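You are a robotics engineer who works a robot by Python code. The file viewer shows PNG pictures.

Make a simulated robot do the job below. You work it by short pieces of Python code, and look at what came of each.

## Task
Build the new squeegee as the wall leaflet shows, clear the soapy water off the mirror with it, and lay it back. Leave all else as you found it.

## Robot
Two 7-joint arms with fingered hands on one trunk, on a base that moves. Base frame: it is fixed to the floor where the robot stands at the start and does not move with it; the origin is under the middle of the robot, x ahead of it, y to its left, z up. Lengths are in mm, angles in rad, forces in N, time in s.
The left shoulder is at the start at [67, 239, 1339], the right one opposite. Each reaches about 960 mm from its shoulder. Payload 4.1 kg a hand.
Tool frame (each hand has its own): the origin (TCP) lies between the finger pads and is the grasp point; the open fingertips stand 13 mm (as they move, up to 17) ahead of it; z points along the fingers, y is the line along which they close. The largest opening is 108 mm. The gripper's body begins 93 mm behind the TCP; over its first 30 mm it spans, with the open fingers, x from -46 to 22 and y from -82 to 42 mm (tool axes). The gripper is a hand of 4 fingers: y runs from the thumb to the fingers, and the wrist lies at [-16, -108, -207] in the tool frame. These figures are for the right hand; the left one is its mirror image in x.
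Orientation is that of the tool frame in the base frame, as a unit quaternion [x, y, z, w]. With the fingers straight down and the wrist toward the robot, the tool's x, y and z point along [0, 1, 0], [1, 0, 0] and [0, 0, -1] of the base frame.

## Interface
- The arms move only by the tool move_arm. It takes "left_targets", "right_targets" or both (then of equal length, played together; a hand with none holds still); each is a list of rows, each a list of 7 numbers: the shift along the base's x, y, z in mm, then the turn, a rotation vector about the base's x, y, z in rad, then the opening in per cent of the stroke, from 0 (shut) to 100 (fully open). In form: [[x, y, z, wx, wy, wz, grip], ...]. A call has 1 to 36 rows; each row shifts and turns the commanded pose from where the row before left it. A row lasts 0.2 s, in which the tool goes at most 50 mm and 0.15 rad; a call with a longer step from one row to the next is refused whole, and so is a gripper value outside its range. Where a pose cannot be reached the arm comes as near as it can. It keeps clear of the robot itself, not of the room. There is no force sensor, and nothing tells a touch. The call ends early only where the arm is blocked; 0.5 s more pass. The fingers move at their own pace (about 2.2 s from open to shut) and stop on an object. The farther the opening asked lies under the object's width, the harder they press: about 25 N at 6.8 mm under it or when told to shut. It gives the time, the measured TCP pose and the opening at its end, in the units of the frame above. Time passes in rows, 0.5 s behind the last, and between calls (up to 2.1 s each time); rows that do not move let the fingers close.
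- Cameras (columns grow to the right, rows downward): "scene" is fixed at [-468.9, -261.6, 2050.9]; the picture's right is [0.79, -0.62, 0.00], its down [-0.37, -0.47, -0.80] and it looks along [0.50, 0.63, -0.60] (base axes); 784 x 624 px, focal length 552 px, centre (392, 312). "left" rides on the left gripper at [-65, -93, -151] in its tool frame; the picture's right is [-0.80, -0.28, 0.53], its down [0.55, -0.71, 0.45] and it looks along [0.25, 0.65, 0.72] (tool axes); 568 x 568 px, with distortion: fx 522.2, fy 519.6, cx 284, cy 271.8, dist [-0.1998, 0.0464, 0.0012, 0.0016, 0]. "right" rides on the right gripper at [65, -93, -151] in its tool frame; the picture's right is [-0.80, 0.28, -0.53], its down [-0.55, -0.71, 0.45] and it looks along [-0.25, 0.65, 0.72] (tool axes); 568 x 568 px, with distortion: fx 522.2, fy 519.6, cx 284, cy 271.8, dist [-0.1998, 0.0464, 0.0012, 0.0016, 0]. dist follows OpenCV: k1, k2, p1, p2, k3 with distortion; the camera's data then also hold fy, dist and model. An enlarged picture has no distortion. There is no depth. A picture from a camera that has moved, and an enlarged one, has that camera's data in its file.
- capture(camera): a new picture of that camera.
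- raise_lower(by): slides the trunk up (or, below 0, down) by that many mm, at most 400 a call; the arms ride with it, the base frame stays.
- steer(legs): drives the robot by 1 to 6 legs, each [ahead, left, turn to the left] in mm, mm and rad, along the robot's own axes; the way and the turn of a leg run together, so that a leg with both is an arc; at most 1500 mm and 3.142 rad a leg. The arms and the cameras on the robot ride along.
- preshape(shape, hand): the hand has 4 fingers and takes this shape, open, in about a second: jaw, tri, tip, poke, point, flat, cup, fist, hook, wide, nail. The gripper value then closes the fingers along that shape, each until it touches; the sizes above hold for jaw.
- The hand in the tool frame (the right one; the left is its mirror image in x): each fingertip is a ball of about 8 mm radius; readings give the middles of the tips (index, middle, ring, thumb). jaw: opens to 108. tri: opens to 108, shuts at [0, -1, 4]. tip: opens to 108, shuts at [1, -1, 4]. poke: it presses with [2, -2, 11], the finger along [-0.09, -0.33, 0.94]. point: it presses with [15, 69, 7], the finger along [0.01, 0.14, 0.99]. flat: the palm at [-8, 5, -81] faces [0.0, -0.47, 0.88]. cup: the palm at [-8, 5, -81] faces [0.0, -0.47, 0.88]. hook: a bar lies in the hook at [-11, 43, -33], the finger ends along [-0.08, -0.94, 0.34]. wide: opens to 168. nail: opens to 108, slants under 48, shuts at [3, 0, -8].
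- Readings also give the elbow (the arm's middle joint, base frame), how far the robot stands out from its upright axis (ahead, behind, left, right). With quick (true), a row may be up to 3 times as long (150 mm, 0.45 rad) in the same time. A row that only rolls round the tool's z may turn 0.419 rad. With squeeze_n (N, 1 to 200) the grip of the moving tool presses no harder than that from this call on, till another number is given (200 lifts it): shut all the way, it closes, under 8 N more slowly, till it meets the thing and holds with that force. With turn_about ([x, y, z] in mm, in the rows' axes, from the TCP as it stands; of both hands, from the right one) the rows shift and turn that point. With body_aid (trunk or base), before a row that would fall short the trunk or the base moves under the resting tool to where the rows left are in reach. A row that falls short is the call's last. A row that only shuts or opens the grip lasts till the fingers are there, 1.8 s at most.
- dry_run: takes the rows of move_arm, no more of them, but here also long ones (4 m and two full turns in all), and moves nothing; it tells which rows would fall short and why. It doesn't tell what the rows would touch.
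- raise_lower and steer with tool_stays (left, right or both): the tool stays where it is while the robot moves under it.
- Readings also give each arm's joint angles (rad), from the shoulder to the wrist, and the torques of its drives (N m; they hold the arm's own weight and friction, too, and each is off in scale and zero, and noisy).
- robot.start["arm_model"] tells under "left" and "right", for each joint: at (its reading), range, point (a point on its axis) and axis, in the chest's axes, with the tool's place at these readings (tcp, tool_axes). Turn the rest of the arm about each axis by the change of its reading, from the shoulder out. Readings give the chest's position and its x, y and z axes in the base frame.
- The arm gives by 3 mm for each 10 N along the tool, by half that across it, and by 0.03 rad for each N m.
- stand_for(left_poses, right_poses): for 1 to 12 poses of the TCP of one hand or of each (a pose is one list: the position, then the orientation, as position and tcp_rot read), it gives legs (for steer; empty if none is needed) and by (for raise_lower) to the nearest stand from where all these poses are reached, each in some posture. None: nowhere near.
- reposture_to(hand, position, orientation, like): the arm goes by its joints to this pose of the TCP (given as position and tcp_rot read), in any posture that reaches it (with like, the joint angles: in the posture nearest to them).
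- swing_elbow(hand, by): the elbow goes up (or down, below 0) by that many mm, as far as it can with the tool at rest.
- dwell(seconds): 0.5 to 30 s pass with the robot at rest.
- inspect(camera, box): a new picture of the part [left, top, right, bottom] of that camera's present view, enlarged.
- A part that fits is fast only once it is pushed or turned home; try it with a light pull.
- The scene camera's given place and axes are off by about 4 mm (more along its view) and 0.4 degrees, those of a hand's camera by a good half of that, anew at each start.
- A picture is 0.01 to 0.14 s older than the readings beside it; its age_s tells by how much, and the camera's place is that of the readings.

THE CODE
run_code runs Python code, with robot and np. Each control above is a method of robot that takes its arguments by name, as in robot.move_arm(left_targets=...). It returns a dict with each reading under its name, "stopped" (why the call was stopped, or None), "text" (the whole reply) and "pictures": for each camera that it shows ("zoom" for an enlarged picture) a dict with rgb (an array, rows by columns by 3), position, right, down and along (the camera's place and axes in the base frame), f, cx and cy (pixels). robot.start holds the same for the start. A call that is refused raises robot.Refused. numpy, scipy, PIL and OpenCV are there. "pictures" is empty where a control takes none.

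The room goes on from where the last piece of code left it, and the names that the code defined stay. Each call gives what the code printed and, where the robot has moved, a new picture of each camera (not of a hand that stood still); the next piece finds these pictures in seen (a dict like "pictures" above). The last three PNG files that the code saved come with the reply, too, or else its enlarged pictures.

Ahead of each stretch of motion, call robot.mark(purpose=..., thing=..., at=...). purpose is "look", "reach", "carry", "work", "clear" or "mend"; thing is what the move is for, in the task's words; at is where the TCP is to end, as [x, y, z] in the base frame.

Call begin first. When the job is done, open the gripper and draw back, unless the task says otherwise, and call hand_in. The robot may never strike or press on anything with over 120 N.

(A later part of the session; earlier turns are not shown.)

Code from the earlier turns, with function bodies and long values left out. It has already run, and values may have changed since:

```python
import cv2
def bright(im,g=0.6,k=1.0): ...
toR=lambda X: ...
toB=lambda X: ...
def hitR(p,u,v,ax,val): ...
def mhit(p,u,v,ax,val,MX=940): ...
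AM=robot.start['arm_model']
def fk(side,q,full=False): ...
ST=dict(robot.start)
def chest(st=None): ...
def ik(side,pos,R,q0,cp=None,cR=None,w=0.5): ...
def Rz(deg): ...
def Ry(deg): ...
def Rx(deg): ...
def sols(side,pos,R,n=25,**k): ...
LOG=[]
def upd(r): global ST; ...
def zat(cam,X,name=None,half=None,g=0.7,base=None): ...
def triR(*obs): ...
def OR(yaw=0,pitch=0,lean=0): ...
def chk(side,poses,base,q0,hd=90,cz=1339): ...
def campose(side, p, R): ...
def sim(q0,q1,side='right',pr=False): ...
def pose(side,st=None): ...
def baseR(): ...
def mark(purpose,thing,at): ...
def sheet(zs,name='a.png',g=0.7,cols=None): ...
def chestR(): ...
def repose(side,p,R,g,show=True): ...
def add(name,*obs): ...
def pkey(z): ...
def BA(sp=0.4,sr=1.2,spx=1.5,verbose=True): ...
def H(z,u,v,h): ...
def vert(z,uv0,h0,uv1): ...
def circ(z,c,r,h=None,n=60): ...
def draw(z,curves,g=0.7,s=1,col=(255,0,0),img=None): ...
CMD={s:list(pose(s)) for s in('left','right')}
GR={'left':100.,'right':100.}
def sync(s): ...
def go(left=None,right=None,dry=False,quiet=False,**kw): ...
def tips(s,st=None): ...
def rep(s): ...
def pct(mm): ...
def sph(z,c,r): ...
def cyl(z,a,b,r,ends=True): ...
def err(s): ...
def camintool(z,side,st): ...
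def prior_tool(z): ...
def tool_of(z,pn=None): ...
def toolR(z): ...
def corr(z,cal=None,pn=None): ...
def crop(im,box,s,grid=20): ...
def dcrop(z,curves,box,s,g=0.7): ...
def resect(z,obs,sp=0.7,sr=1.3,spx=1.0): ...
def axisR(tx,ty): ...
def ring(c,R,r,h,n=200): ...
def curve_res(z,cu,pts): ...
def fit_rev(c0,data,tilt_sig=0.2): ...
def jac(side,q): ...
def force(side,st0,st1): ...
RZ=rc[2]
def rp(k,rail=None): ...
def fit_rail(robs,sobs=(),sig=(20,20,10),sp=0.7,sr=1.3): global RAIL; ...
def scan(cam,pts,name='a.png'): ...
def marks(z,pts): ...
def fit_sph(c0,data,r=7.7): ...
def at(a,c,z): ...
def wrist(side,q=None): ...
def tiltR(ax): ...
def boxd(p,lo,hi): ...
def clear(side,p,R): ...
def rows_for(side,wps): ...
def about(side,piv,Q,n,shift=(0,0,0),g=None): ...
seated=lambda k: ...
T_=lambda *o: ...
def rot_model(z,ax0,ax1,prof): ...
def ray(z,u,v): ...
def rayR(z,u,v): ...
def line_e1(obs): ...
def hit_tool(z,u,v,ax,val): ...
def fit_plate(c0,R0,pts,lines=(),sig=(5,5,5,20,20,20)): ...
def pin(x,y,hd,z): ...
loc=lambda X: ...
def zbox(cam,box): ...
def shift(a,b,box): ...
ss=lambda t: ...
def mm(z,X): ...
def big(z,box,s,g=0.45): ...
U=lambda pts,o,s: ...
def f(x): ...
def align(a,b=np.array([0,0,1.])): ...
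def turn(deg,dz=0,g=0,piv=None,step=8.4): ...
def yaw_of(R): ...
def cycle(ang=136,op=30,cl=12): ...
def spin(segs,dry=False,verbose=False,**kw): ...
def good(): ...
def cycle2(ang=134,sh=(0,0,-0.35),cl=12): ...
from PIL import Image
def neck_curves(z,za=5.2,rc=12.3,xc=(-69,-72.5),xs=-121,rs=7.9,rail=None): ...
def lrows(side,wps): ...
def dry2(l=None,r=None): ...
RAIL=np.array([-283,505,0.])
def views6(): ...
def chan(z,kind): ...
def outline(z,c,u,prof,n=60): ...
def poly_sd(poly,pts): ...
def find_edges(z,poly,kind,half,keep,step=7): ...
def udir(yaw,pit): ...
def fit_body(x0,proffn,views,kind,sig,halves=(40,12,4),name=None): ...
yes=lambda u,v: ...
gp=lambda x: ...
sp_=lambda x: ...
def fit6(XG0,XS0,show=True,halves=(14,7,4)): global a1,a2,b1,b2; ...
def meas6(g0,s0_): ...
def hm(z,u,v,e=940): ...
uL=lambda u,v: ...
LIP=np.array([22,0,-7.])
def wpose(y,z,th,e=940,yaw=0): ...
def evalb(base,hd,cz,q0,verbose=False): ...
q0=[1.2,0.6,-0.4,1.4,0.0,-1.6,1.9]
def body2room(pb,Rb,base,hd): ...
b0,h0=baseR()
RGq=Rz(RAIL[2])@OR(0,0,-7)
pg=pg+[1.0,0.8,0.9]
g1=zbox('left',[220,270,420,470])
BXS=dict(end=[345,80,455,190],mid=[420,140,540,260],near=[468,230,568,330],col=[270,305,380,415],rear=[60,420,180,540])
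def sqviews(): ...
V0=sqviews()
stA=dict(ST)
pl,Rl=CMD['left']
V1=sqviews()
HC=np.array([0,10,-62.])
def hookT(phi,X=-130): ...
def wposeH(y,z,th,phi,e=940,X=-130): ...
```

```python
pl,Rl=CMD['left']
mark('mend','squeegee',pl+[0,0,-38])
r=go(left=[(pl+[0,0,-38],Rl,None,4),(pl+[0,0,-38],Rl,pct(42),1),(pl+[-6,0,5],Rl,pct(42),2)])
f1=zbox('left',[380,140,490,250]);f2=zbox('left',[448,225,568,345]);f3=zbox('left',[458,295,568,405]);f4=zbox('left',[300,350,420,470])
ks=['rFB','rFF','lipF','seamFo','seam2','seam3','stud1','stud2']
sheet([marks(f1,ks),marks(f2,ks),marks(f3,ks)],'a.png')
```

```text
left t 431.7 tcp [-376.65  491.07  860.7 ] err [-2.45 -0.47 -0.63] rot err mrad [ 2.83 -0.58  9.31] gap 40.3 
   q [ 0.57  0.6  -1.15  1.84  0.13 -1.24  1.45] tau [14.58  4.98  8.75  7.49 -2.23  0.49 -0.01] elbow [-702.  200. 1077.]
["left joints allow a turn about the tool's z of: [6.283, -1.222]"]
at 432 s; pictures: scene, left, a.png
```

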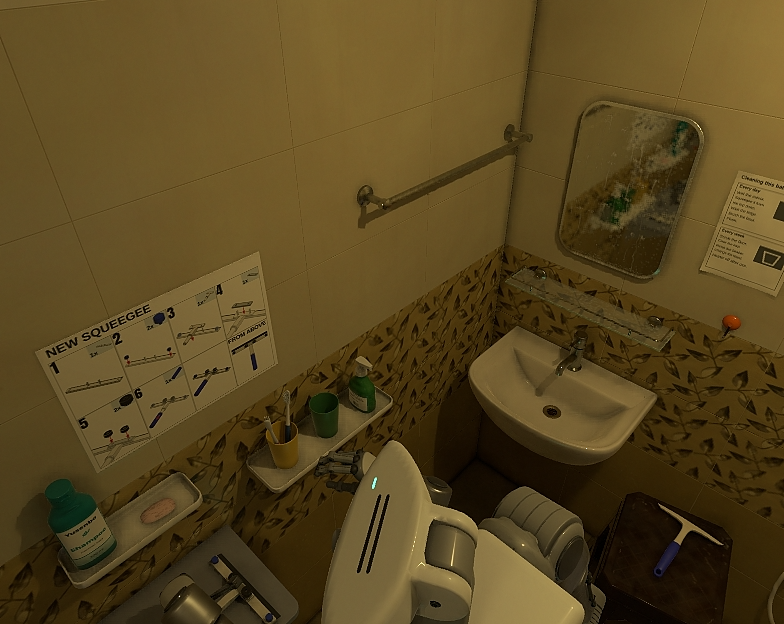

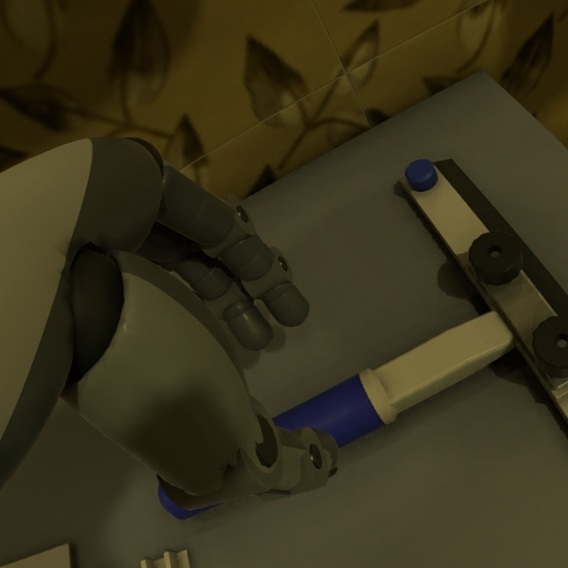

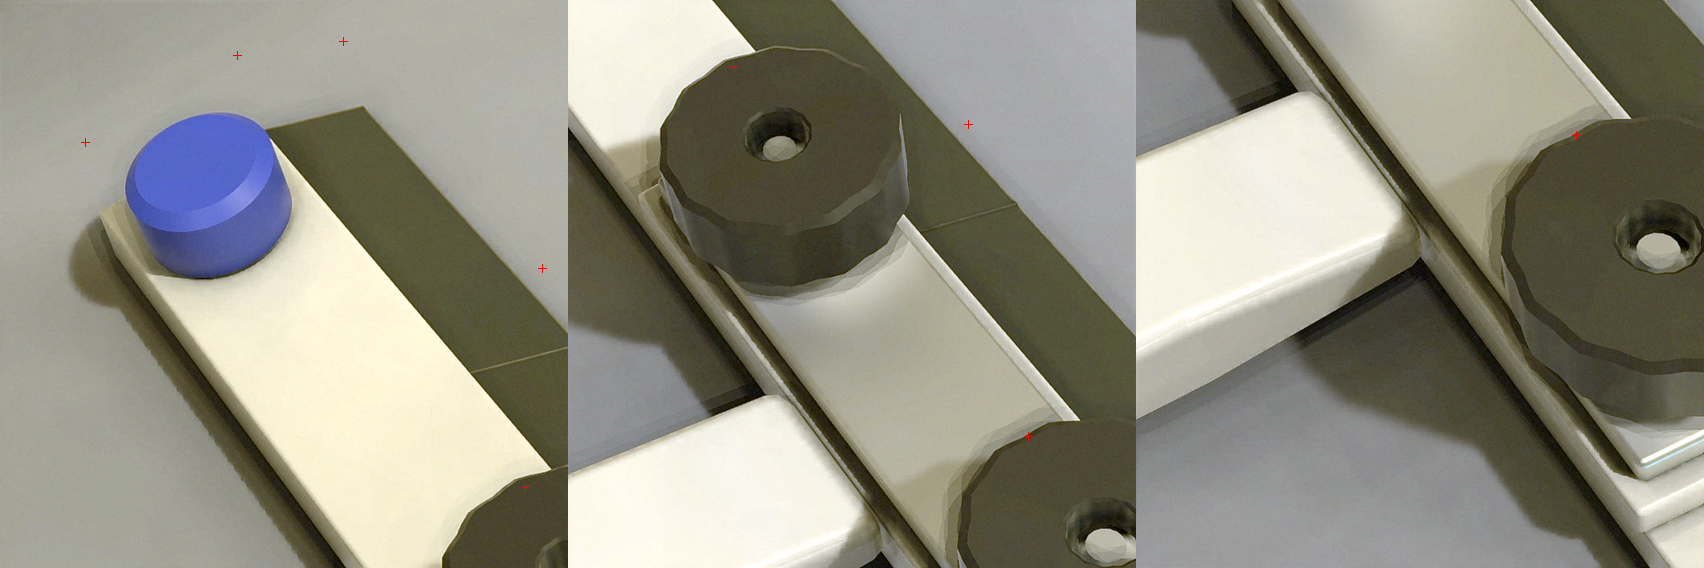

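```python
fit_rail([(f1,'rFB',101,213),(f1,'lipF',363,107),(f2,'seam2',449,204),(f2,'stud1',211,148),(f3,'stud2',521,249)])
RS=OR(RAIL[2],2,14);pS=rp([-45,0.3,5.8])-RS@np.array([0,0,3.5])+[1.2,0.4,0]
RHk=OR(0,-35,0);pwait=np.array([-475,440,940.])
L=[((-430,470,900),OR(0,-14,-3),pct(70),3),(pwait,RHk,100,4)]
Rw=[(pS+[130,-40,130],OR(14,26,10),pct(38),7),(pS+[25,-6,55],OR(RAIL[2]+2,6,14),pct(38),4),(pS+[0,0,20],RS,pct(38),2),(pS,RS,pct(38),2)]
o=go(left=L,right=Rw,dry=True)
if 'every row' in o['text']:
    mark('reach','squeegee',pS)
    r=go(left=L,right=Rw)
    n1=zbox('right',[170,280,350,460]);sheet([draw(n1,neck_curves(n1,xs=-122.5))],'a.png');print(loc(tips('right')[0]),loc(tips('right')[1]),loc(tips('right')[3]))
```

```text
left [-0.    0.01 -0.37  0.77 -0.17  0.  ]
RAIL [-283.71  494.13    2.52] res [ 0.5  0.2 -0.2 -0.4 -0.7 -2.9  0.4  1.8 -0.   0.2]
15 rows; every row is in reach
left fingertips at the last pose, as now bent (base frame): [[-531.0, 385.0, 920.0], [-549.0, 381.0, 919.0], [-568.0, 382.0, 923.0], [-534.0, 337.0, 954.0]]
right fingertips at the last pose, as now bent (base frame): [[-412.0, 462.0, 816.0], [-393.0, 465.0, 811.0], [-355.0, 438.0, 868.0], [-390.0, 413.0, 813.0]]
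left t 435.8 tcp [-477.22  437.85  939.9 ] err [-2.22 -2.15 -0.1 ] rot err mrad [ 3.47 -0.93  9.35] gap 104.1 
   q [ 0.78  0.83 -0.99  1.95  1.06 -1.59  1.17] tau [16.19  7.28 10.86  4.56 -1.63  0.16  0.14] elbow [-760.  245. 1174.]
right t 435.8 tcp [-327.99  492.59  816.8 ] err [-1.36 -0.18 -0.05] rot err mrad [-1.73 -5.83 -2.74] gap 40.3 
   q [ 0.46  0.25 -1.02  1.55 -0.02 -1.06  1.26] tau [15.81 -0.62  4.84  7.99 -1.52  0.62  0.02] elbow [   2.  161. 1009.]
["left joints allow a turn about the tool's z of: [2.443, -2.443]", "right joints allow a turn about the tool's z of: [1.047, -2.618]"]
[-55.48  25.98   8.19] [-35.8   27.77   4.08] [-42.61 -26.38   5.36]
at 436 s; pictures: scene, right, left, a.png
```

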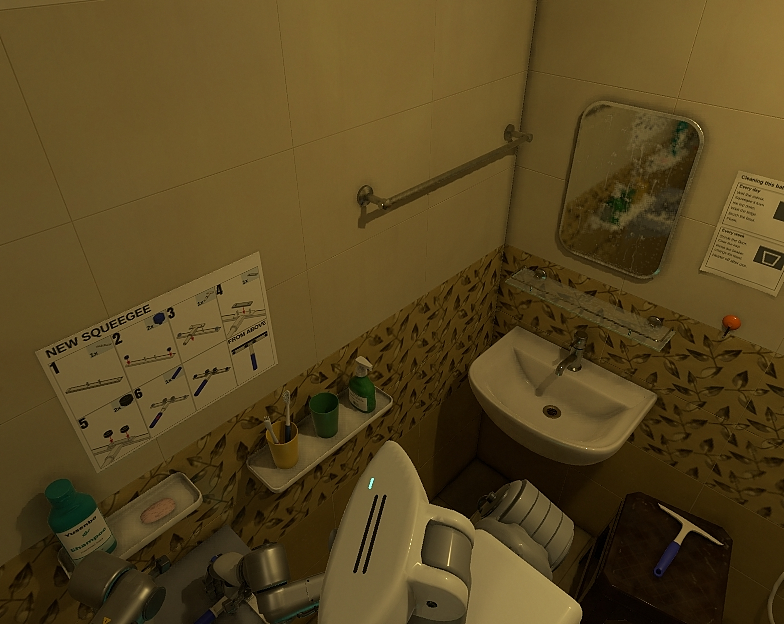

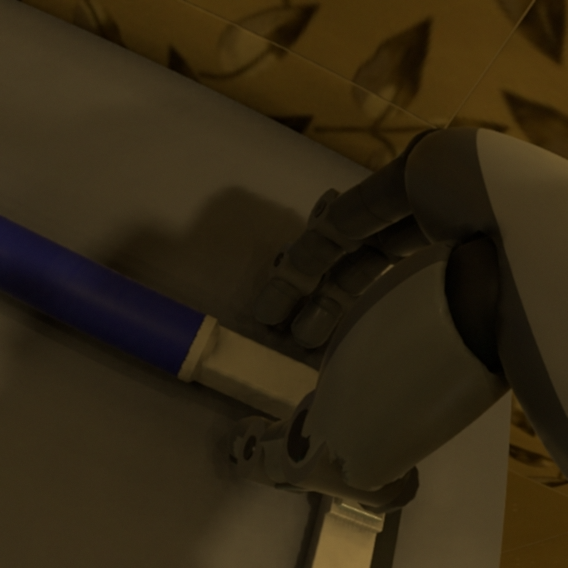

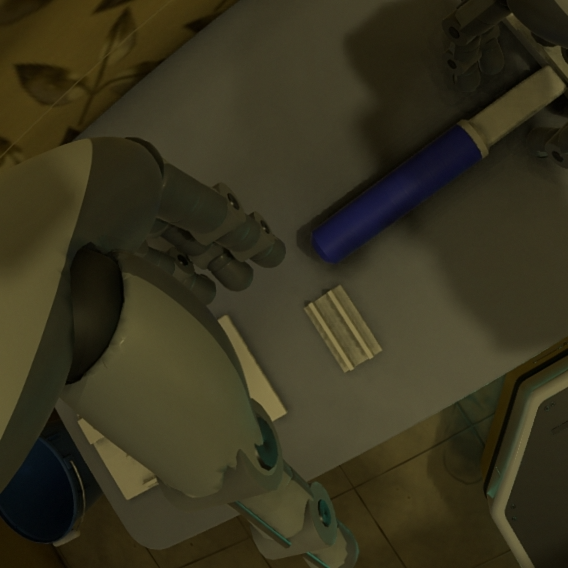

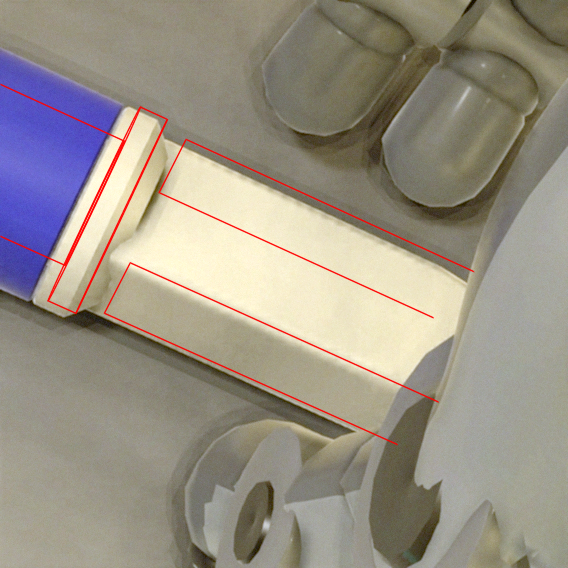

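```python
r=upd(robot.preshape(shape='hook',hand='left'));GR['left']=100
pS=pS+[3,-0.3,0.3]
r=go(right=[(pS,RS,pct(28),1),(pS,RS,pct(8),1),(pS,RS,pct(8),1),(pS+[0,0,16],RS,pct(8),3)],squeeze_n=200)
print(ST['left_fingertips'],ST['left_finger_gap'],ST['right_fingertips'])
cl=robot.capture(camera='left')['pictures']['left'];cr=robot.capture(camera='right')['pictures']['right'];zs=zbox('scene',[60,500,300,624])
sheet([cl,cr],'a.png',g=0.6);sheet([zs],'b.png',g=0.6)
```

```text
right t 439.9 tcp [-321.74  493.17  833.2 ] err [1.89 0.7  0.05] rot err mrad [-1.73 -5.83 -2.74] gap 13.8 
   q [ 0.46  0.26 -1.01  1.61 -0.   -1.1   1.24] tau [17.3  -0.53  5.45  8.83 -1.69  0.69  0.04] elbow [   5.  159. 1010.]
["right joints allow a turn about the tool's z of: [1.047, -2.967]"]
[[-10.3, 52.1, -11.2], [11.3, 40.4, -11.1], [29.9, 34.6, -17.6], [-12.1, 47.3, -22.6]] 39.7 [[9.1, 13.2, 3.3], [-9.8, 12.6, 2.6], [-26.6, -5.0, -70.8], [-0.1, -14.3, 1.4]]
at 440 s; pictures: scene, right, left, a.png, b.png
```

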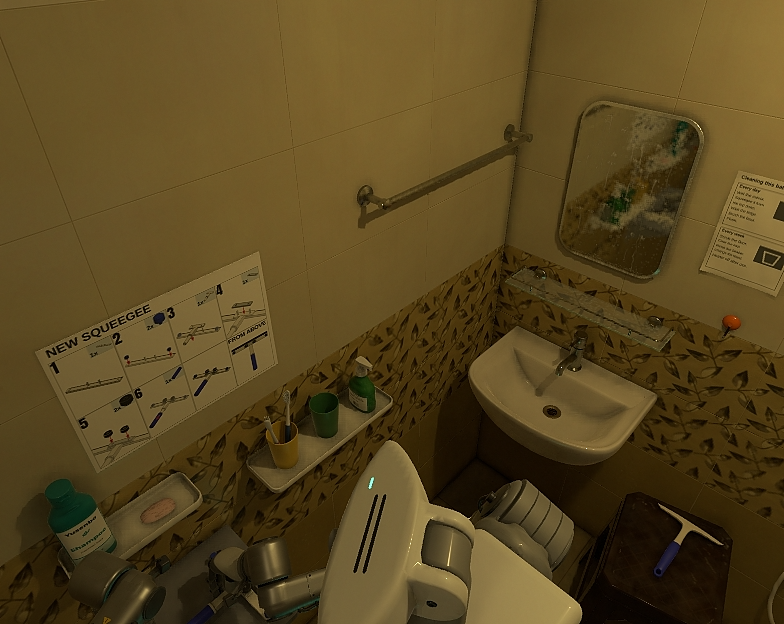

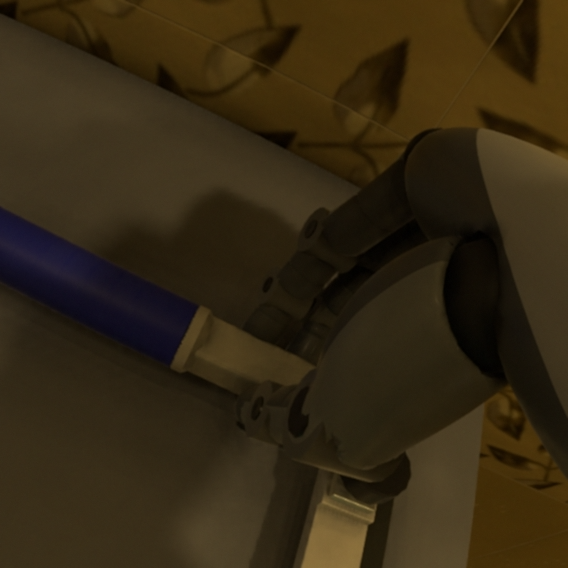

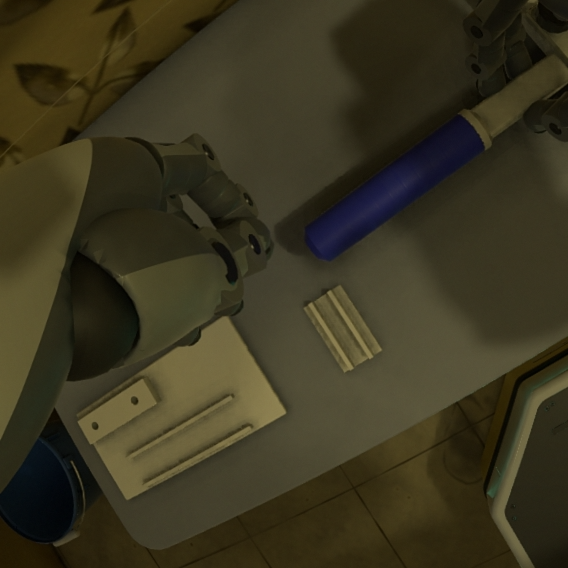

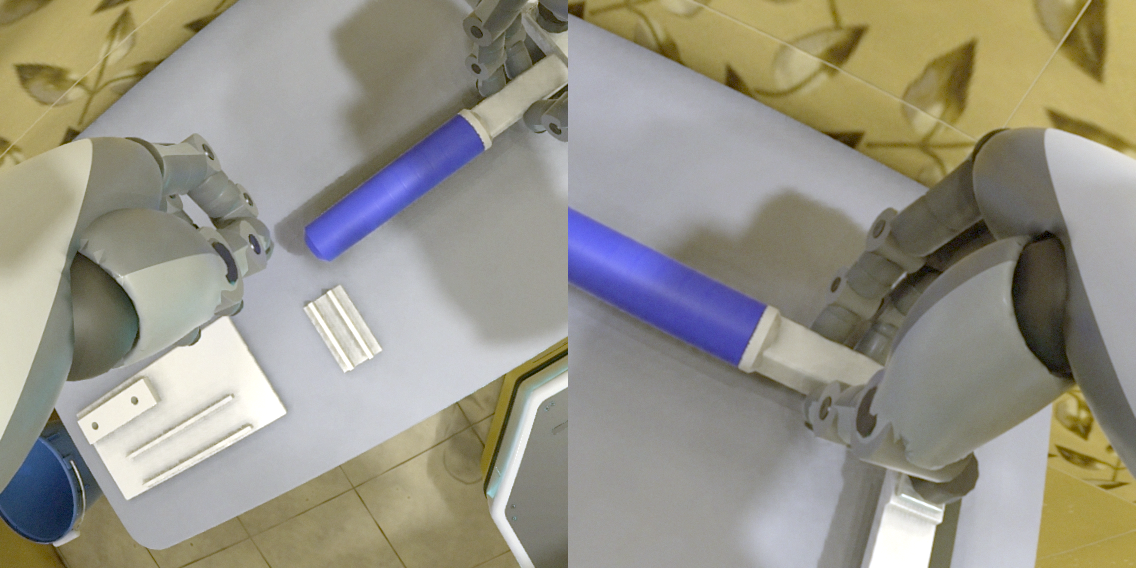

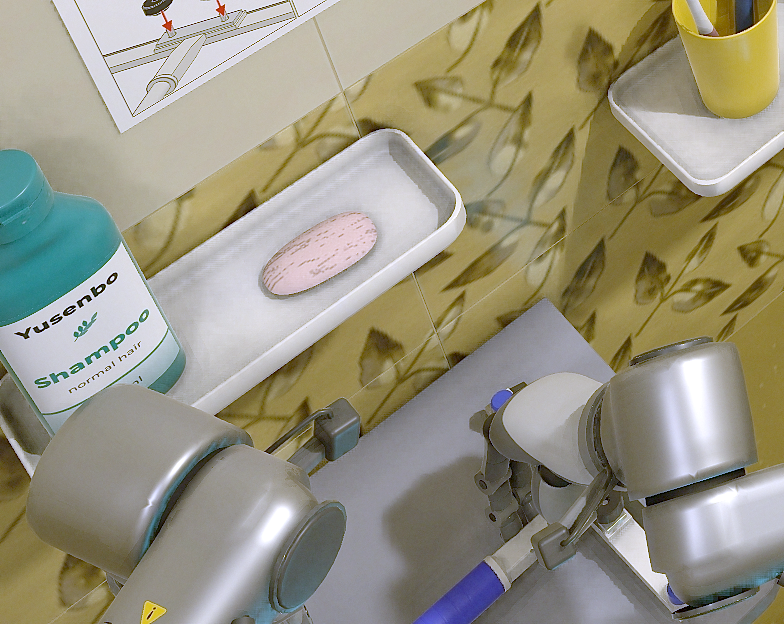

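```python
zh=zbox('left',[60,110,330,380])
p,R=toolR(zh)
cu=[]
for zz_ in range(-100,1,20): cu.append(np.array([p+R@[-22,y,zz_] for y in(-40,80)]))
for y in range(-40,81,20): cu.append(np.array([p+R@[-22,y,zz_] for zz_ in(-100,0)]))
im=draw(zh,cu,s=1.6,g=0.5);im=draw(zh,[[t] for t in tips('left')],s=1.6,img=im,col=(0,255,0))
Image.fromarray(im).save('a.png');Image.fromarray(cv2.resize(bright(zh['rgb'],0.5),None,fx=1.6,fy=1.6)).save('b.png')
print(ST['left_fingertips'],ST['left_shape'],ST['left_finger_gap'])
for l in LOG[-3:]: print(l['clock'],l['left_fingertips'],l['left_finger_gap'])
```

```text
[[-10.3, 52.1, -11.2], [11.3, 40.4, -11.1], [29.9, 34.6, -17.6], [-12.1, 47.3, -22.6]] hook 39.7
435.8 [[-8.2, 61.0, 3.9], [9.8, 61.1, 4.4], [28.4, 62.6, 1.7], [6.9, -60.8, 1.9]] 104.1
437.4 [[-10.3, 52.1, -11.2], [11.4, 43.0, -7.5], [30.9, 35.6, -16.5], [-12.9, 46.6, -23.7]] 39.7
439.9 [[-10.3, 52.1, -11.2], [11.3, 40.4, -11.1], [29.9, 34.6, -17.6], [-12.1, 47.3, -22.6]] 39.7
at 440 s; pictures: a.png, b.png
```

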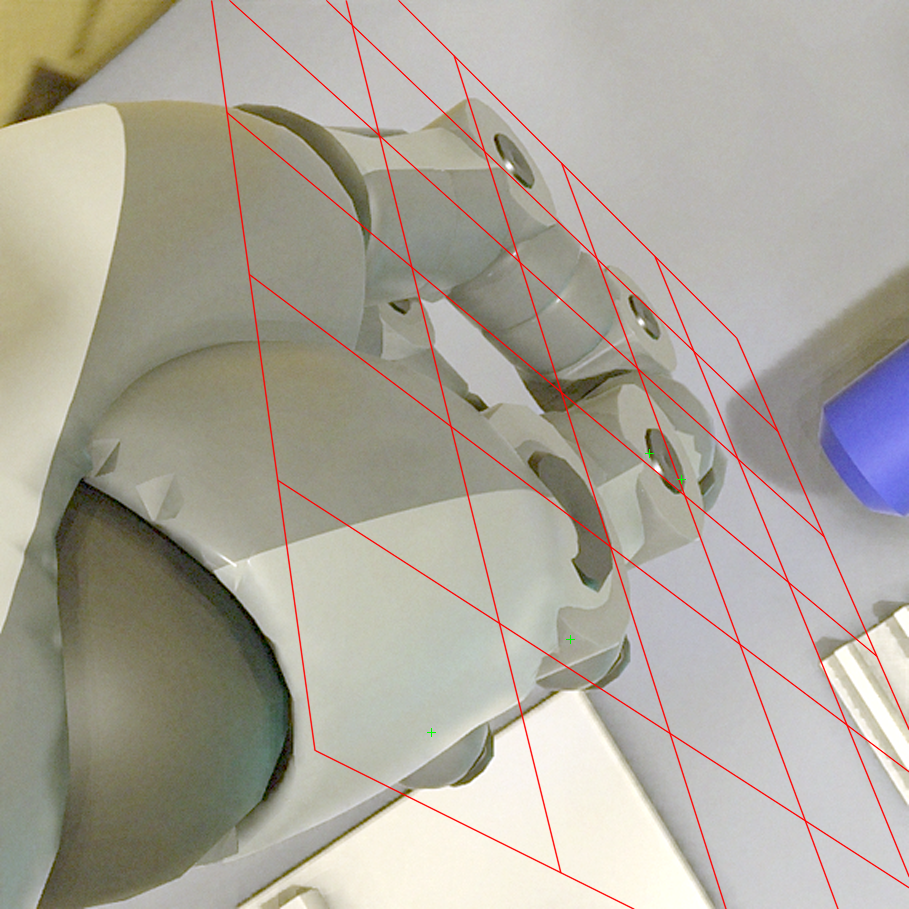

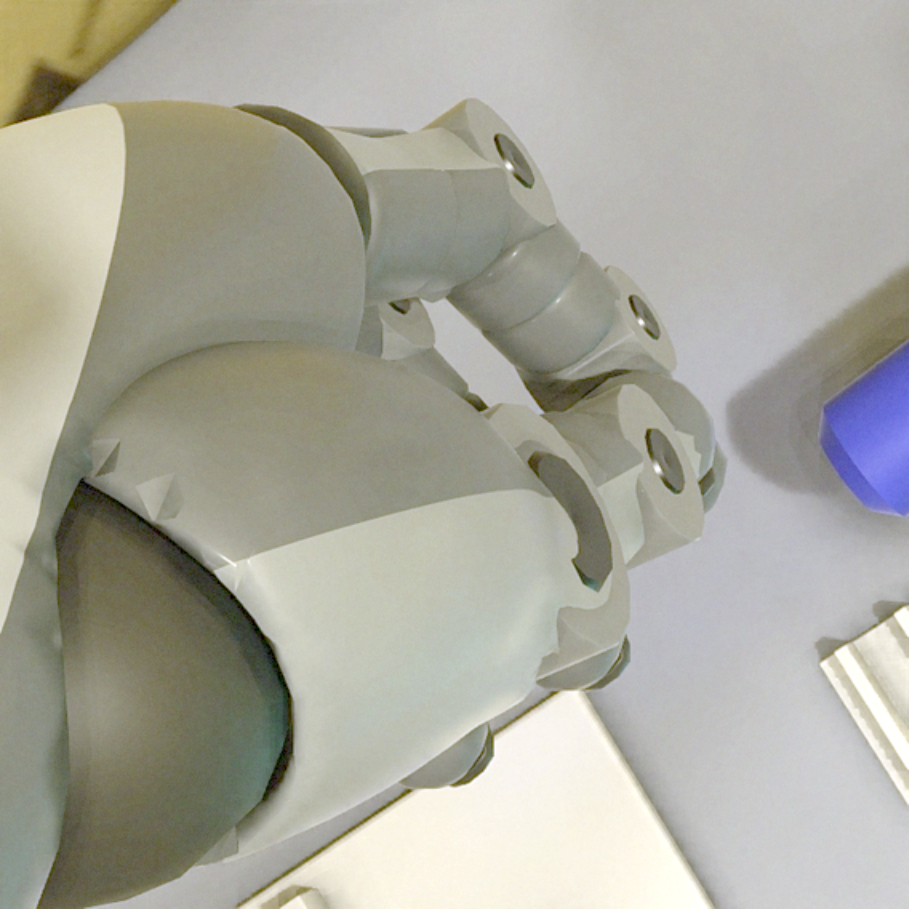

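```python
a2=zbox('left',[290,90,510,310]);b2=zbox('right',[0,190,220,410]);b4=zbox('right',[280,440,408,568])
m0=rp([-73.5,0,5])+[0,0,16]
XG=fit_body(np.r_[m0,np.radians(2.5),0,12.4],lambda x:[(0,x[5]),(-104,x[5])],[(a2,lambda u,v:u>130),(b2,yes)],'blue',np.array([20,20,20,.3,.3,1e-3]),halves=(24,10,4),name='a.png')
print(force('right',LOG[-3],ST))
# side pinch, right hand: thumb on top, index toward the head
RSD=np.array([[1,0,0],[0,0,1.],[0,-1,0]])  # columns: tool x,y,z in squeegee axes
print(RSD@[0,1,0],RSD@[0,0,1])
def sideT(X=-92): return np.array([X,0,5.])-RSD@np.array([0,0,3.]),RSD
def wposeS(y,z,th,e=940,X=-92):
    t,R=sideT(X);Rq=Ry(-(90-th));return np.array([e,y,z])+Rq@(t-LIP),Rq@R
for b,hd,cz in[((150,50),15,1339),((100,100),0,1339),((150,0),30,1339)]:
    S_=sols('right',*wposeS(369,1630,40),n=40,cp=np.array([b[0],b[1],cz]),cR=Rz(hd))
    print(b,hd,cz)
    for q,el,m in S_[::4]: print('  ',q.round(2),(np.array([b[0],b[1],cz])+Rz(hd)@el).round(),round(m,2))
```

```text
c [-357.73  491.92  828.31] yaw,pitch deg [ 2.3  -1.01] [12.4] rms 0.88 [132, 175]
[-0.59  0.63 -2.31]
[ 0.  0. -1.] [0. 1. 0.]
(150, 50) 15 1339
   [ 1.53 -0.19  0.29  1.33  0.29 -1.59  2.  ] [ 583.   97. 1326.] 0.21
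   [ 1.55  0.4  -0.38  1.08 -2.08  1.17 -0.99] [ 670.  -73. 1389.] 0.78
   [ 1.78  0.64 -1.05  1.06 -1.54  0.8  -0.89] [ 660. -130. 1482.] 1.03
   [ 2.35 -0.38  2.    1.12 -0.78 -1.33  1.2 ] [ 444.  170. 1513.] 0.02
   [ 1.94  0.71 -1.45  1.08 -1.18  0.59 -0.95] [ 639. -140. 1535.] 1.02
   [ 2.53 -0.2   2.55  1.07 -1.14 -1.09  1.04] [ 433.  135. 1585.] 0.02
   [ 2.35  0.66 -2.28  1.42  0.7   0.12 -2.28] [ 562. -115. 1641.] 0.29
   [ 2.39  0.64 -2.3   1.47  1.03  0.1  -2.57] [ 552. -108. 1650.] 0.27
(100, 100) 0 1339
   [ 1.7  -0.13  0.06  0.9   0.68 -1.27  1.97] [ 529.   39. 1390.] 0.27
   [ 1.74  0.2  -0.67  0.99  1.27 -0.96  2.24] [ 556.  -52. 1433.] 0.6
   [ 1.78  0.16 -0.53  0.51 -1.67  0.96 -1.44] [ 549.  -36. 1446.] 0.47
   [ 1.83  0.22 -0.87  0.52 -1.33  0.86 -1.44] [ 548.  -48. 1463.] 0.48
   [ 2.    0.37 -1.32  1.    1.9  -0.59  2.23] [ 531.  -81. 1528.] 0.77
   [ 2.1   0.37 -1.53  0.96  2.21 -0.51  2.1 ] [ 514.  -70. 1558.] 0.65
   [ 2.35  0.18 -2.26  0.64 -2.76 -0.61  1.42] [ 464.    8. 1593.] 0.1
(150, 0) 30 1339
   [ 1.39  0.1   0.11  1.51  0.38 -1.65  2.2 ] [ 641.   76. 1301.] 0.36
   [ 1.41  0.54 -0.18  1.26 -2.27  1.34 -0.92] [ 713.  -53. 1356.] 0.59
   [ 1.55  0.78 -0.64  1.24 -1.94  1.08 -0.76] [ 720. -114. 1423.] 0.92
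   [ 1.73  0.95 -1.18  1.64  1.14 -0.83  2.98] [ 707. -157. 1486.] 0.02
   [ 2.07  0.97 -1.75  1.25 -1.19  0.49 -0.76] [ 664. -156. 1575.] 0.82
   [ 2.22  0.97 -1.99  1.65  1.23 -0.34 -2.98] [ 639. -161. 1611.] 0.02
   [ 2.57  0.68 -2.53  1.59  2.3   0.05  2.64] [ 537.  -83. 1693.] 0.04
at 440 s; pictures: a.png
```

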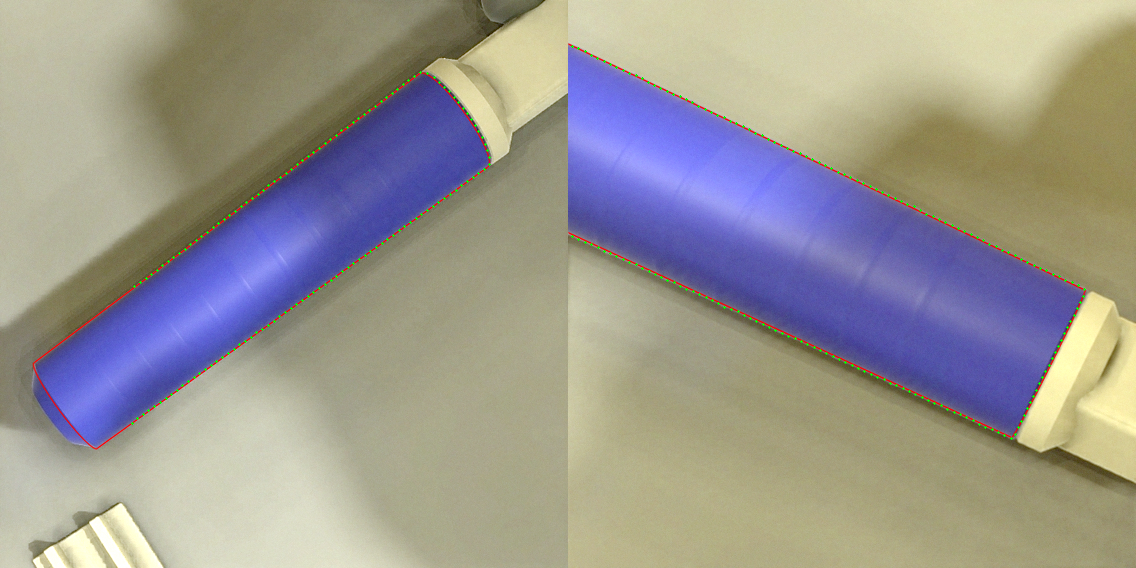

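```python
def edgeS(psi,cx,cy,X=-100):
    t,R=sideT(X);return np.array([cx,cy,RZ])+Rz(psi)@t,Rz(psi)@R
cp,cR=chestR()
for psi,cx,cy in[(90,-335,440),(60,-320,427),(110,-340,432)]:
    p,R=edgeS(psi,cx,cy);print('psi',psi,p.round())
    S_=sols('right',p,R,n=40,cp=cp,cR=cR)
    for q,el,m in S_[::3]: print('  ',q.round(2),(cp+cR@el).round(),round(m,2))
    pa=np.array([cx,cy,RZ])+Rz(psi)@[-40,0,9]
    chk('right',{'above':(pa,OR(psi,2,14))},cp[:2],ST['right_joint angles'],hd=89)
```

```text
psi 90 [-332.  340.  813.]
   [-0.02 -0.2   0.16  1.43 -2.43  1.57 -1.81] [-127.   -8.  963.] 0.2
   [ 0.33  0.53 -0.98  1.37 -1.49  0.71 -1.44] [ 110.  112. 1021.] 0.93
   [ 0.33  0.56 -1.04  1.78  1.21 -0.7   2.29] [ 121.  107. 1025.] 0.71
   [ 0.44  0.59 -1.19  1.38 -1.3   0.56 -1.48] [ 125.  145. 1046.] 0.99
   [ 0.58  0.64 -1.45  1.41 -1.    0.38 -1.63] [ 133.  183. 1077.] 1.04
   [ 0.66  0.66 -1.6   1.45 -0.75  0.28 -1.79] [ 134.  203. 1094.] 0.97
   [ 0.74  0.66 -1.77  1.53 -0.3   0.16 -2.16] [ 132.  225. 1113.] 0.8
   [ 0.8   0.67 -1.83  1.71  0.57 -0.01 -2.98] [ 132.  239. 1129.] 0.02
   [ 1.04  0.6  -1.86  1.65  2.84 -0.05  1.27] [  86.  303. 1186.] 0.02
   [ 1.19  0.52 -2.19  1.78  1.94  0.31  2.28] [  50.  331. 1217.] 0.37
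above      [ 0.59  0.27 -0.84  1.5   1.21 -1.25 -0.63] err 0.0 marg 0.67 elb [   6.  208. 1040.] wr [-220.  466. 1010.] a6 [ 0.45  0.7  -0.56]
psi 60 [-367.  339.  813.]
   [-0.16  0.13 -0.75  1.83  0.39 -0.78  2.63] [-29. -73. 958.] 0.38
   [-0.06  0.26 -0.9   1.82  0.31 -0.67  2.89] [ 19. -39. 962.] 0.11
   [-0.03  0.3  -0.96  1.81  0.27 -0.64  2.98] [ 32. -26. 965.] 0.02
   [ 0.09  0.4  -1.12  1.79  0.12 -0.54 -2.98] [ 68.  17. 978.] 0.02
   [-0.34 -0.38  0.02  1.61 -2.51  1.11 -1.59] [-200. -106.  991.] 0.02
   [-0.35 -0.38 -0.3   1.82  0.41 -1.12  1.95] [-210. -110.  996.] 0.02
   [-0.35 -0.38 -0.3   1.82  0.41 -1.12  1.95] [-210. -110.  996.] 0.02
   [ 0.29  0.51 -1.37  1.73 -0.19 -0.45 -2.43] [ 100.   86. 1007.] 0.57
   [ 0.47  0.55 -1.25  1.71 -2.84  0.44  0.39] [ 110.  154. 1043.] 0.02
   [ 0.94  0.49 -1.84  1.83  2.84  0.66  1.49] [  57.  286. 1137.] 0.02
above      [ 0.74  0.54 -1.38  1.74  0.81 -0.64  0.41] err 0.0 marg 0.77 elb [  87.  240. 1098.] wr [-207.  392. 1010.] a6 [0.2  0.98 0.02]
psi 110 [-303.  339.  813.]
   [ 0.27  0.29 -0.47  1.16 -1.81  1.4  -1.79] [ 35. 100. 989.] 0.61
   [ 0.4   0.46 -0.84  1.17 -1.47  1.15 -1.77] [  85.  141. 1023.] 0.86
   [ 0.52  0.55 -1.13  1.18 -1.2   0.96 -1.82] [ 108.  175. 1055.] 0.95
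   [ 0.63  0.6  -1.38  1.21 -0.96  0.83 -1.9 ] [ 117.  204. 1083.] 1.0
   [ 1.    0.61 -2.08  1.39  0.01  0.51 -2.48] [  98.  290. 1172.] 0.49
   [ 1.1   0.57 -1.89  1.46  2.79 -0.48  1.16] [  72.  317. 1202.] 0.08
above      [ 0.64  0.17 -0.76  1.35  1.27 -1.51 -0.98] err 0.0 marg 0.5 elb [ -33.  224. 1047.] wr [-241.  496. 1010.] a6 [ 0.46  0.61 -0.64]
at 440 s; pictures: none, as the robot has not moved
```

```python
def sideT(X=-99,lean=7):
    R=Rz(lean)@RSD      # hand leans toward the grip's rear
    return np.array([X,0,5.])-R@np.array([0,0,3.]),R
t,R=sideT();print(t,R@[-16,-108,-207])
def sideT(X=-99,lean=7):
    R=Rz(-lean)@RSD
    return np.array([X,0,5.])-R@np.array([0,0,3.]),R
t,R=sideT();print(t,R@[-16,-108,-207])
def wposeS(y,z,th,e=940):
    t,R=sideT();Rq=Ry(-(90-th));return np.array([e,y,z])+Rq@(t-LIP),Rq@R
rgR=np.array(AM['right']['range'])
def pathS(y): return [wposeS(y,z,th) for z,th in zip(np.linspace(1640,1185,5),(42,44,47,55,68))]
def evalR(base,hd,cz,q0,verbose=False):
    cp=np.array([base[0],base[1],cz]);cR=Rz(hd);q=np.array(q0);mm=9;em=0;e4=9;s6=9
    for p,R in pathS(369)+pathS(257):
        q,e=ik('right',p,R,q,cp=cp,cR=cR,w=1);T,A,pts,ax=fk('right',q,True)
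        m=np.min(np.minimum(q-rgR[:,0],rgR[:,1]-q));mm=min(mm,m);em=max(em,e);el=cp+cR@pts[3];e4=min(e4,q[3]);s6=min(s6,abs(q[5]))
        if verbose: print(q.round(2),round(m,2),el.round(),(cp+cR@pts[5]).round())
    return [round(float(v),2) for v in(mm,em,e4,s6)]
qB=[1.4,0.7,-0.6,1.2,-1.9,1.1,-0.9]
for b,hd,cz in[((30,-40),58,1339),((60,-20),58,1339),((60,20),45,1339),((80,0),50,1339),((60,-20),58,1430),((80,-40),70,1339),((100,-60),89,1339)]:
    print(b,hd,cz,evalR(b,hd,cz,qB))
evalR((70,-20),58,1339,qB,True)
```

```text
[-98.63  -2.98   5.  ] [   9.35 -207.41  108.  ]
[-99.37  -2.98   5.  ] [ -41.11 -203.51  108.  ]
(30, -40) 58 1339 [0.86, 0.01, 1.23, 0.55]
(60, -20) 58 1339 [0.77, 0.01, 1.37, 0.61]
(60, 20) 45 1339 [0.79, 0.0, 1.29, 0.66]
(80, 0) 50 1339 [0.72, 0.0, 1.39, 0.62]
(60, -20) 58 1430 [0.67, 0.01, 1.42, 0.5]
(80, -40) 70 1339 [0.63, 0.01, 1.5, 0.99]
(100, -60) 89 1339 [0.09, 0.01, 1.67, 1.57]
[ 1.13  1.39 -0.33  1.41 -1.93  1.09 -0.65] 0.92 [ 698.  -99. 1399.] [ 742.  163. 1600.]
[ 0.84  1.43 -0.3   1.57 -1.97  0.9  -0.5 ] 0.89 [ 696. -138. 1358.] [ 740.  163. 1493.]
[ 0.63  1.39 -0.3   1.65 -2.07  0.76 -0.38] 0.79 [ 691. -158. 1316.] [ 739.  163. 1389.]
[ 0.5   1.31 -0.32  1.65 -2.1   0.67 -0.3 ] 0.76 [ 684. -164. 1272.] [ 738.  163. 1304.]
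[ 0.42  1.22 -0.35  1.57 -1.96  0.61 -0.34] 0.9 [ 674. -162. 1230.] [ 744.  163. 1236.]
[ 0.67  1.69 -0.04  1.53 -1.63  0.96 -0.71] 0.88 [ 667. -218. 1419.] [ 742.   51. 1600.]
[ 0.25  1.56  0.24  1.68 -1.77  0.86 -0.63] 0.83 [ 665. -241. 1352.] [ 740.   51. 1493.]
[ 0.08  1.42  0.26  1.77 -1.9   0.76 -0.58] 0.74 [ 655. -255. 1291.] [ 739.   51. 1389.]
[ 0.01  1.29  0.19  1.78 -1.93  0.7  -0.56] 0.74 [ 641. -261. 1239.] [ 738.   51. 1304.]
[-0.02  1.17  0.11  1.71 -1.83  0.69 -0.6 ] 0.8 [ 625. -257. 1193.] [ 744.   51. 1236.]
at 440 s; pictures: none, as the robot has not moved
```

```python
BT=np.array([0,-45.]);HT=56.
print(evalR(BT,HT,1339,qB))
pLr,RLr=body2room((440,100,1100),OR(-55,62,0),b0,h0);print(pLr)
chk('left',{'mid':(np.array([-470,380,1020.]),OR(-22,10,0)),'rest':(pLr,RLr)},cp[:2],ST['left_joint angles'],hd=89)
p2,R2=body2room((440,100,1100),OR(-55,62,0),BT,HT);c=p2+R2@[-65,-93,-151];A=R2@np.array([[-.8,-.28,.53],[.55,-.71,.45],[.25,.65,.72]]).T
print(p2.round(),[np.round((lambda d:(284+522*d[0]/d[2],272+520*d[1]/d[2]))(A.T@(np.array(X)-c))).tolist() for X in[(940,469,1632),(940,157,1632),(940,157,1190),(940,469,1190)]])
# the table's front edge as the left camera sees it now
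ze=zbox('left',[330,330,568,568]);E=[np.array([[-700,363,799.8],[-230,363,799.8]]),np.array([[-700,363,780],[-230,363,780]])]
sheet([draw(ze,[np.linspace(e[0],e[1],30) for e in E])],'a.png')
```

```text
[0.92, 0.0, 1.07, 0.57]
[-388.42  339.27 1100.  ]
mid        [ 0.03  0.13 -0.26  2.49  0.17 -1.66  0.05] err 0.2 marg 0.02 elb [-574.   22.  961.] wr [-538.  254. 1205.] a6 [ 0.91 -0.41 -0.04]
rest       [-0.26  0.16  0.02  2.49  1.46 -0.94 -0.85] err 2.7 marg 0.02 elb [-595.  -93.  967.] wr [-592.  224. 1099.] a6 [ 0.27 -0.62  0.74]
[ 163.  376. 1100.] [[253.0, 118.0], [382.0, 14.0], [524.0, 203.0], [369.0, 302.0]]
at 440 s; pictures: a.png
```

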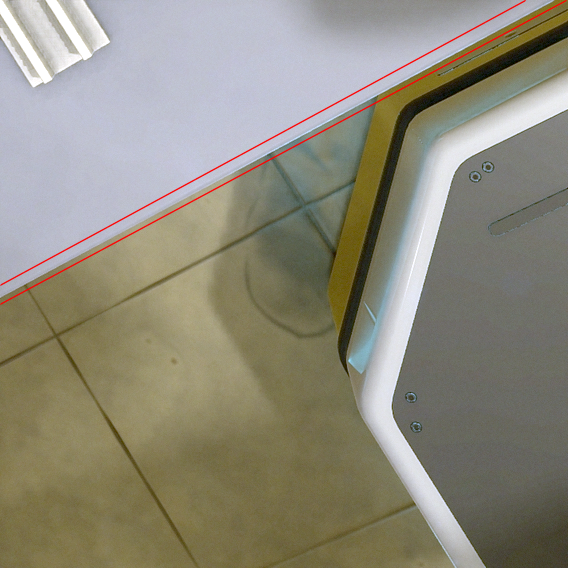

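```python
BT=np.array([25,-70.]);HT=56.
print(evalR(BT,HT,1339,qB))
pLr,RLr=body2room((500,200,1020),OR(-52,66,0),b0,h0);print(pLr)
chk('left',{'mid':(np.array([-485,420,990.]),OR(-22,10,0)),'rest':(pLr,RLr)},cp[:2],ST['left_joint angles'],hd=89)
p2,R2=body2room((500,200,1020),OR(-52,66,0),BT,HT);c=p2+R2@[-65,-93,-151];A=R2@np.array([[-.8,-.28,.53],[.55,-.71,.45],[.25,.65,.72]]).T
print(p2.round(),[np.round((lambda d:(284+522*d[0]/d[2],272+520*d[1]/d[2]))(A.T@(np.array(X)-c))).tolist() for X in[(940,469,1632),(940,157,1632),(940,157,1190),(940,469,1190)]])
# squeegee in the right hand now: origin and heading from the grip's fit
u=udir(XG[3],0);cnow=XG[:3]+73.5*u;psi=np.degrees(XG[3]);print(cnow,psi)
pr,Rr=CMD['right'];pa,Ra=pose('right')
TRq=Rz(-psi)@(pa-np.r_[cnow[:2],RZ+16]);print('TCP in squeegee axes',TRq);RRq=Rz(-psi)@Rr
def holdR(cx,cy,ps,dz=0): return np.array([cx,cy,RZ+dz])+Rz(ps)@TRq,Rz(ps)@RRq
Rw=[(*holdR(-290,490,12,30),None,2),(*holdR(-333,440,80,26),None,9),(*holdR(-335,438,85,8),None,2),(*holdR(-335,438,85,0),None,2)]
L=[((-490,425,985),OR(-20,5,0),pct(40),6),(pLr,RLr,pct(40),9)]
o=go(left=L,right=Rw,dry=True)
```

```text
[0.82, 0.0, 1.12, 0.58]
[-487.38  400.98 1020.  ]
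mid        [ 0.34  1.02 -0.89  2.36  0.21 -1.09  0.99] err 0.0 marg 0.16 elb [-837.  110. 1144.] wr [-553.  294. 1175.] a6 [ 0.29 -0.73 -0.61]
rest       [-0.09  0.89 -0.6   1.93  0.17  0.55  0.49] err 0.0 marg 0.58 elb [-821.  -25. 1086.] wr [-683.  274. 1005.] a6 [ 0.62 -0.64 -0.45]
[ 139.  456. 1020.] [[305.0, 84.0], [433.0, -25.0], [582.0, 150.0], [421.0, 256.0]]
[-284.29  494.86  828.31] 2.295179739540009
TCP in squeegee axes [-37.49  -0.19   9.55]
15 rows; every row is in reach
left fingertips at the last pose, as now bent (base frame): [[-528.0, 324.0, 1072.0], [-546.0, 335.0, 1060.0], [-565.0, 343.0, 1057.0], [-536.0, 314.0, 1072.0]]
right fingertips at the last pose, as now bent (base frame): [[-407.0, 335.0, 816.0], [-408.0, 354.0, 812.0], [-390.0, 390.0, 879.0], [-379.0, 347.0, 815.0]]
at 440 s; pictures: scene
```

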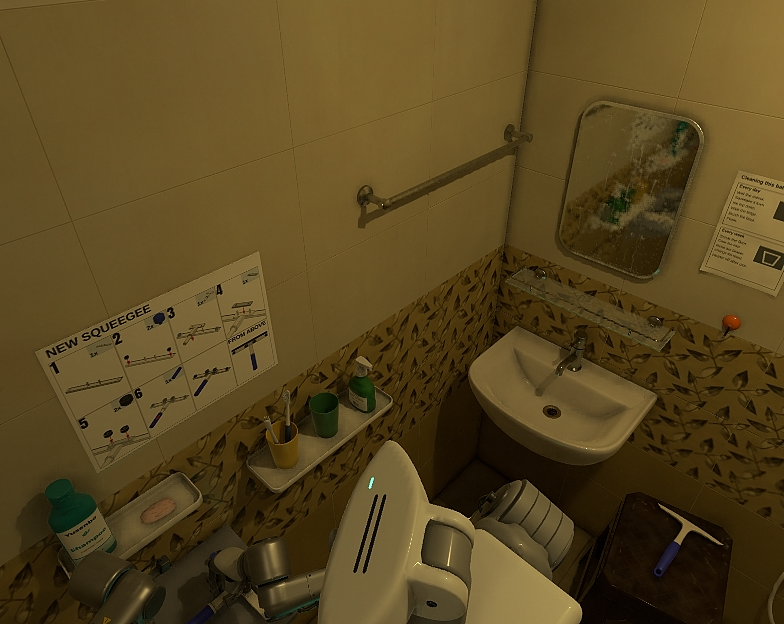

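```python
r=upd(robot.preshape(shape='jaw',hand='left'));GR['left']=100
mark('carry','squeegee to the table edge',holdR(-335,438,85,0)[0])
r=go(right=Rw);print(ST['left_fingertips'])
RAIL=np.array([-335,438,85.])
cl=robot.capture(camera='left')['pictures']['left'];cl['cam']='left';cl['st']=dict(ST)
b2=zbox('right',[0,190,300,490])
Ed=[np.linspace([-500,362,799.8],[-230,362,799.8],30)]
sheet([bright(cl['rgb'],0.6),draw(b2,neck_curves(b2)+Ed)],'a.png')
```

```text
right t 444.5 tcp [-337.72  401.12  817.1 ] err [ 0.36  0.48 -0.1 ] rot err mrad [4.57 1.46 3.08] gap 13.5 
   q [ 0.99  0.5  -1.5   1.58  1.56 -0.62 -0.39] tau [22.03  4.83  8.27  4.25 -0.67  0.69  0.08] elbow [  50.  300. 1164.]
["right joints allow a turn about the tool's z of: [0.0, -1.571]"]
[[-9.0, 60.8, 3.7], [10.4, 62.4, 4.0], [28.2, 61.6, -0.4], [7.6, -60.7, 1.7]]
at 445 s; pictures: scene, right, left, a.png
```

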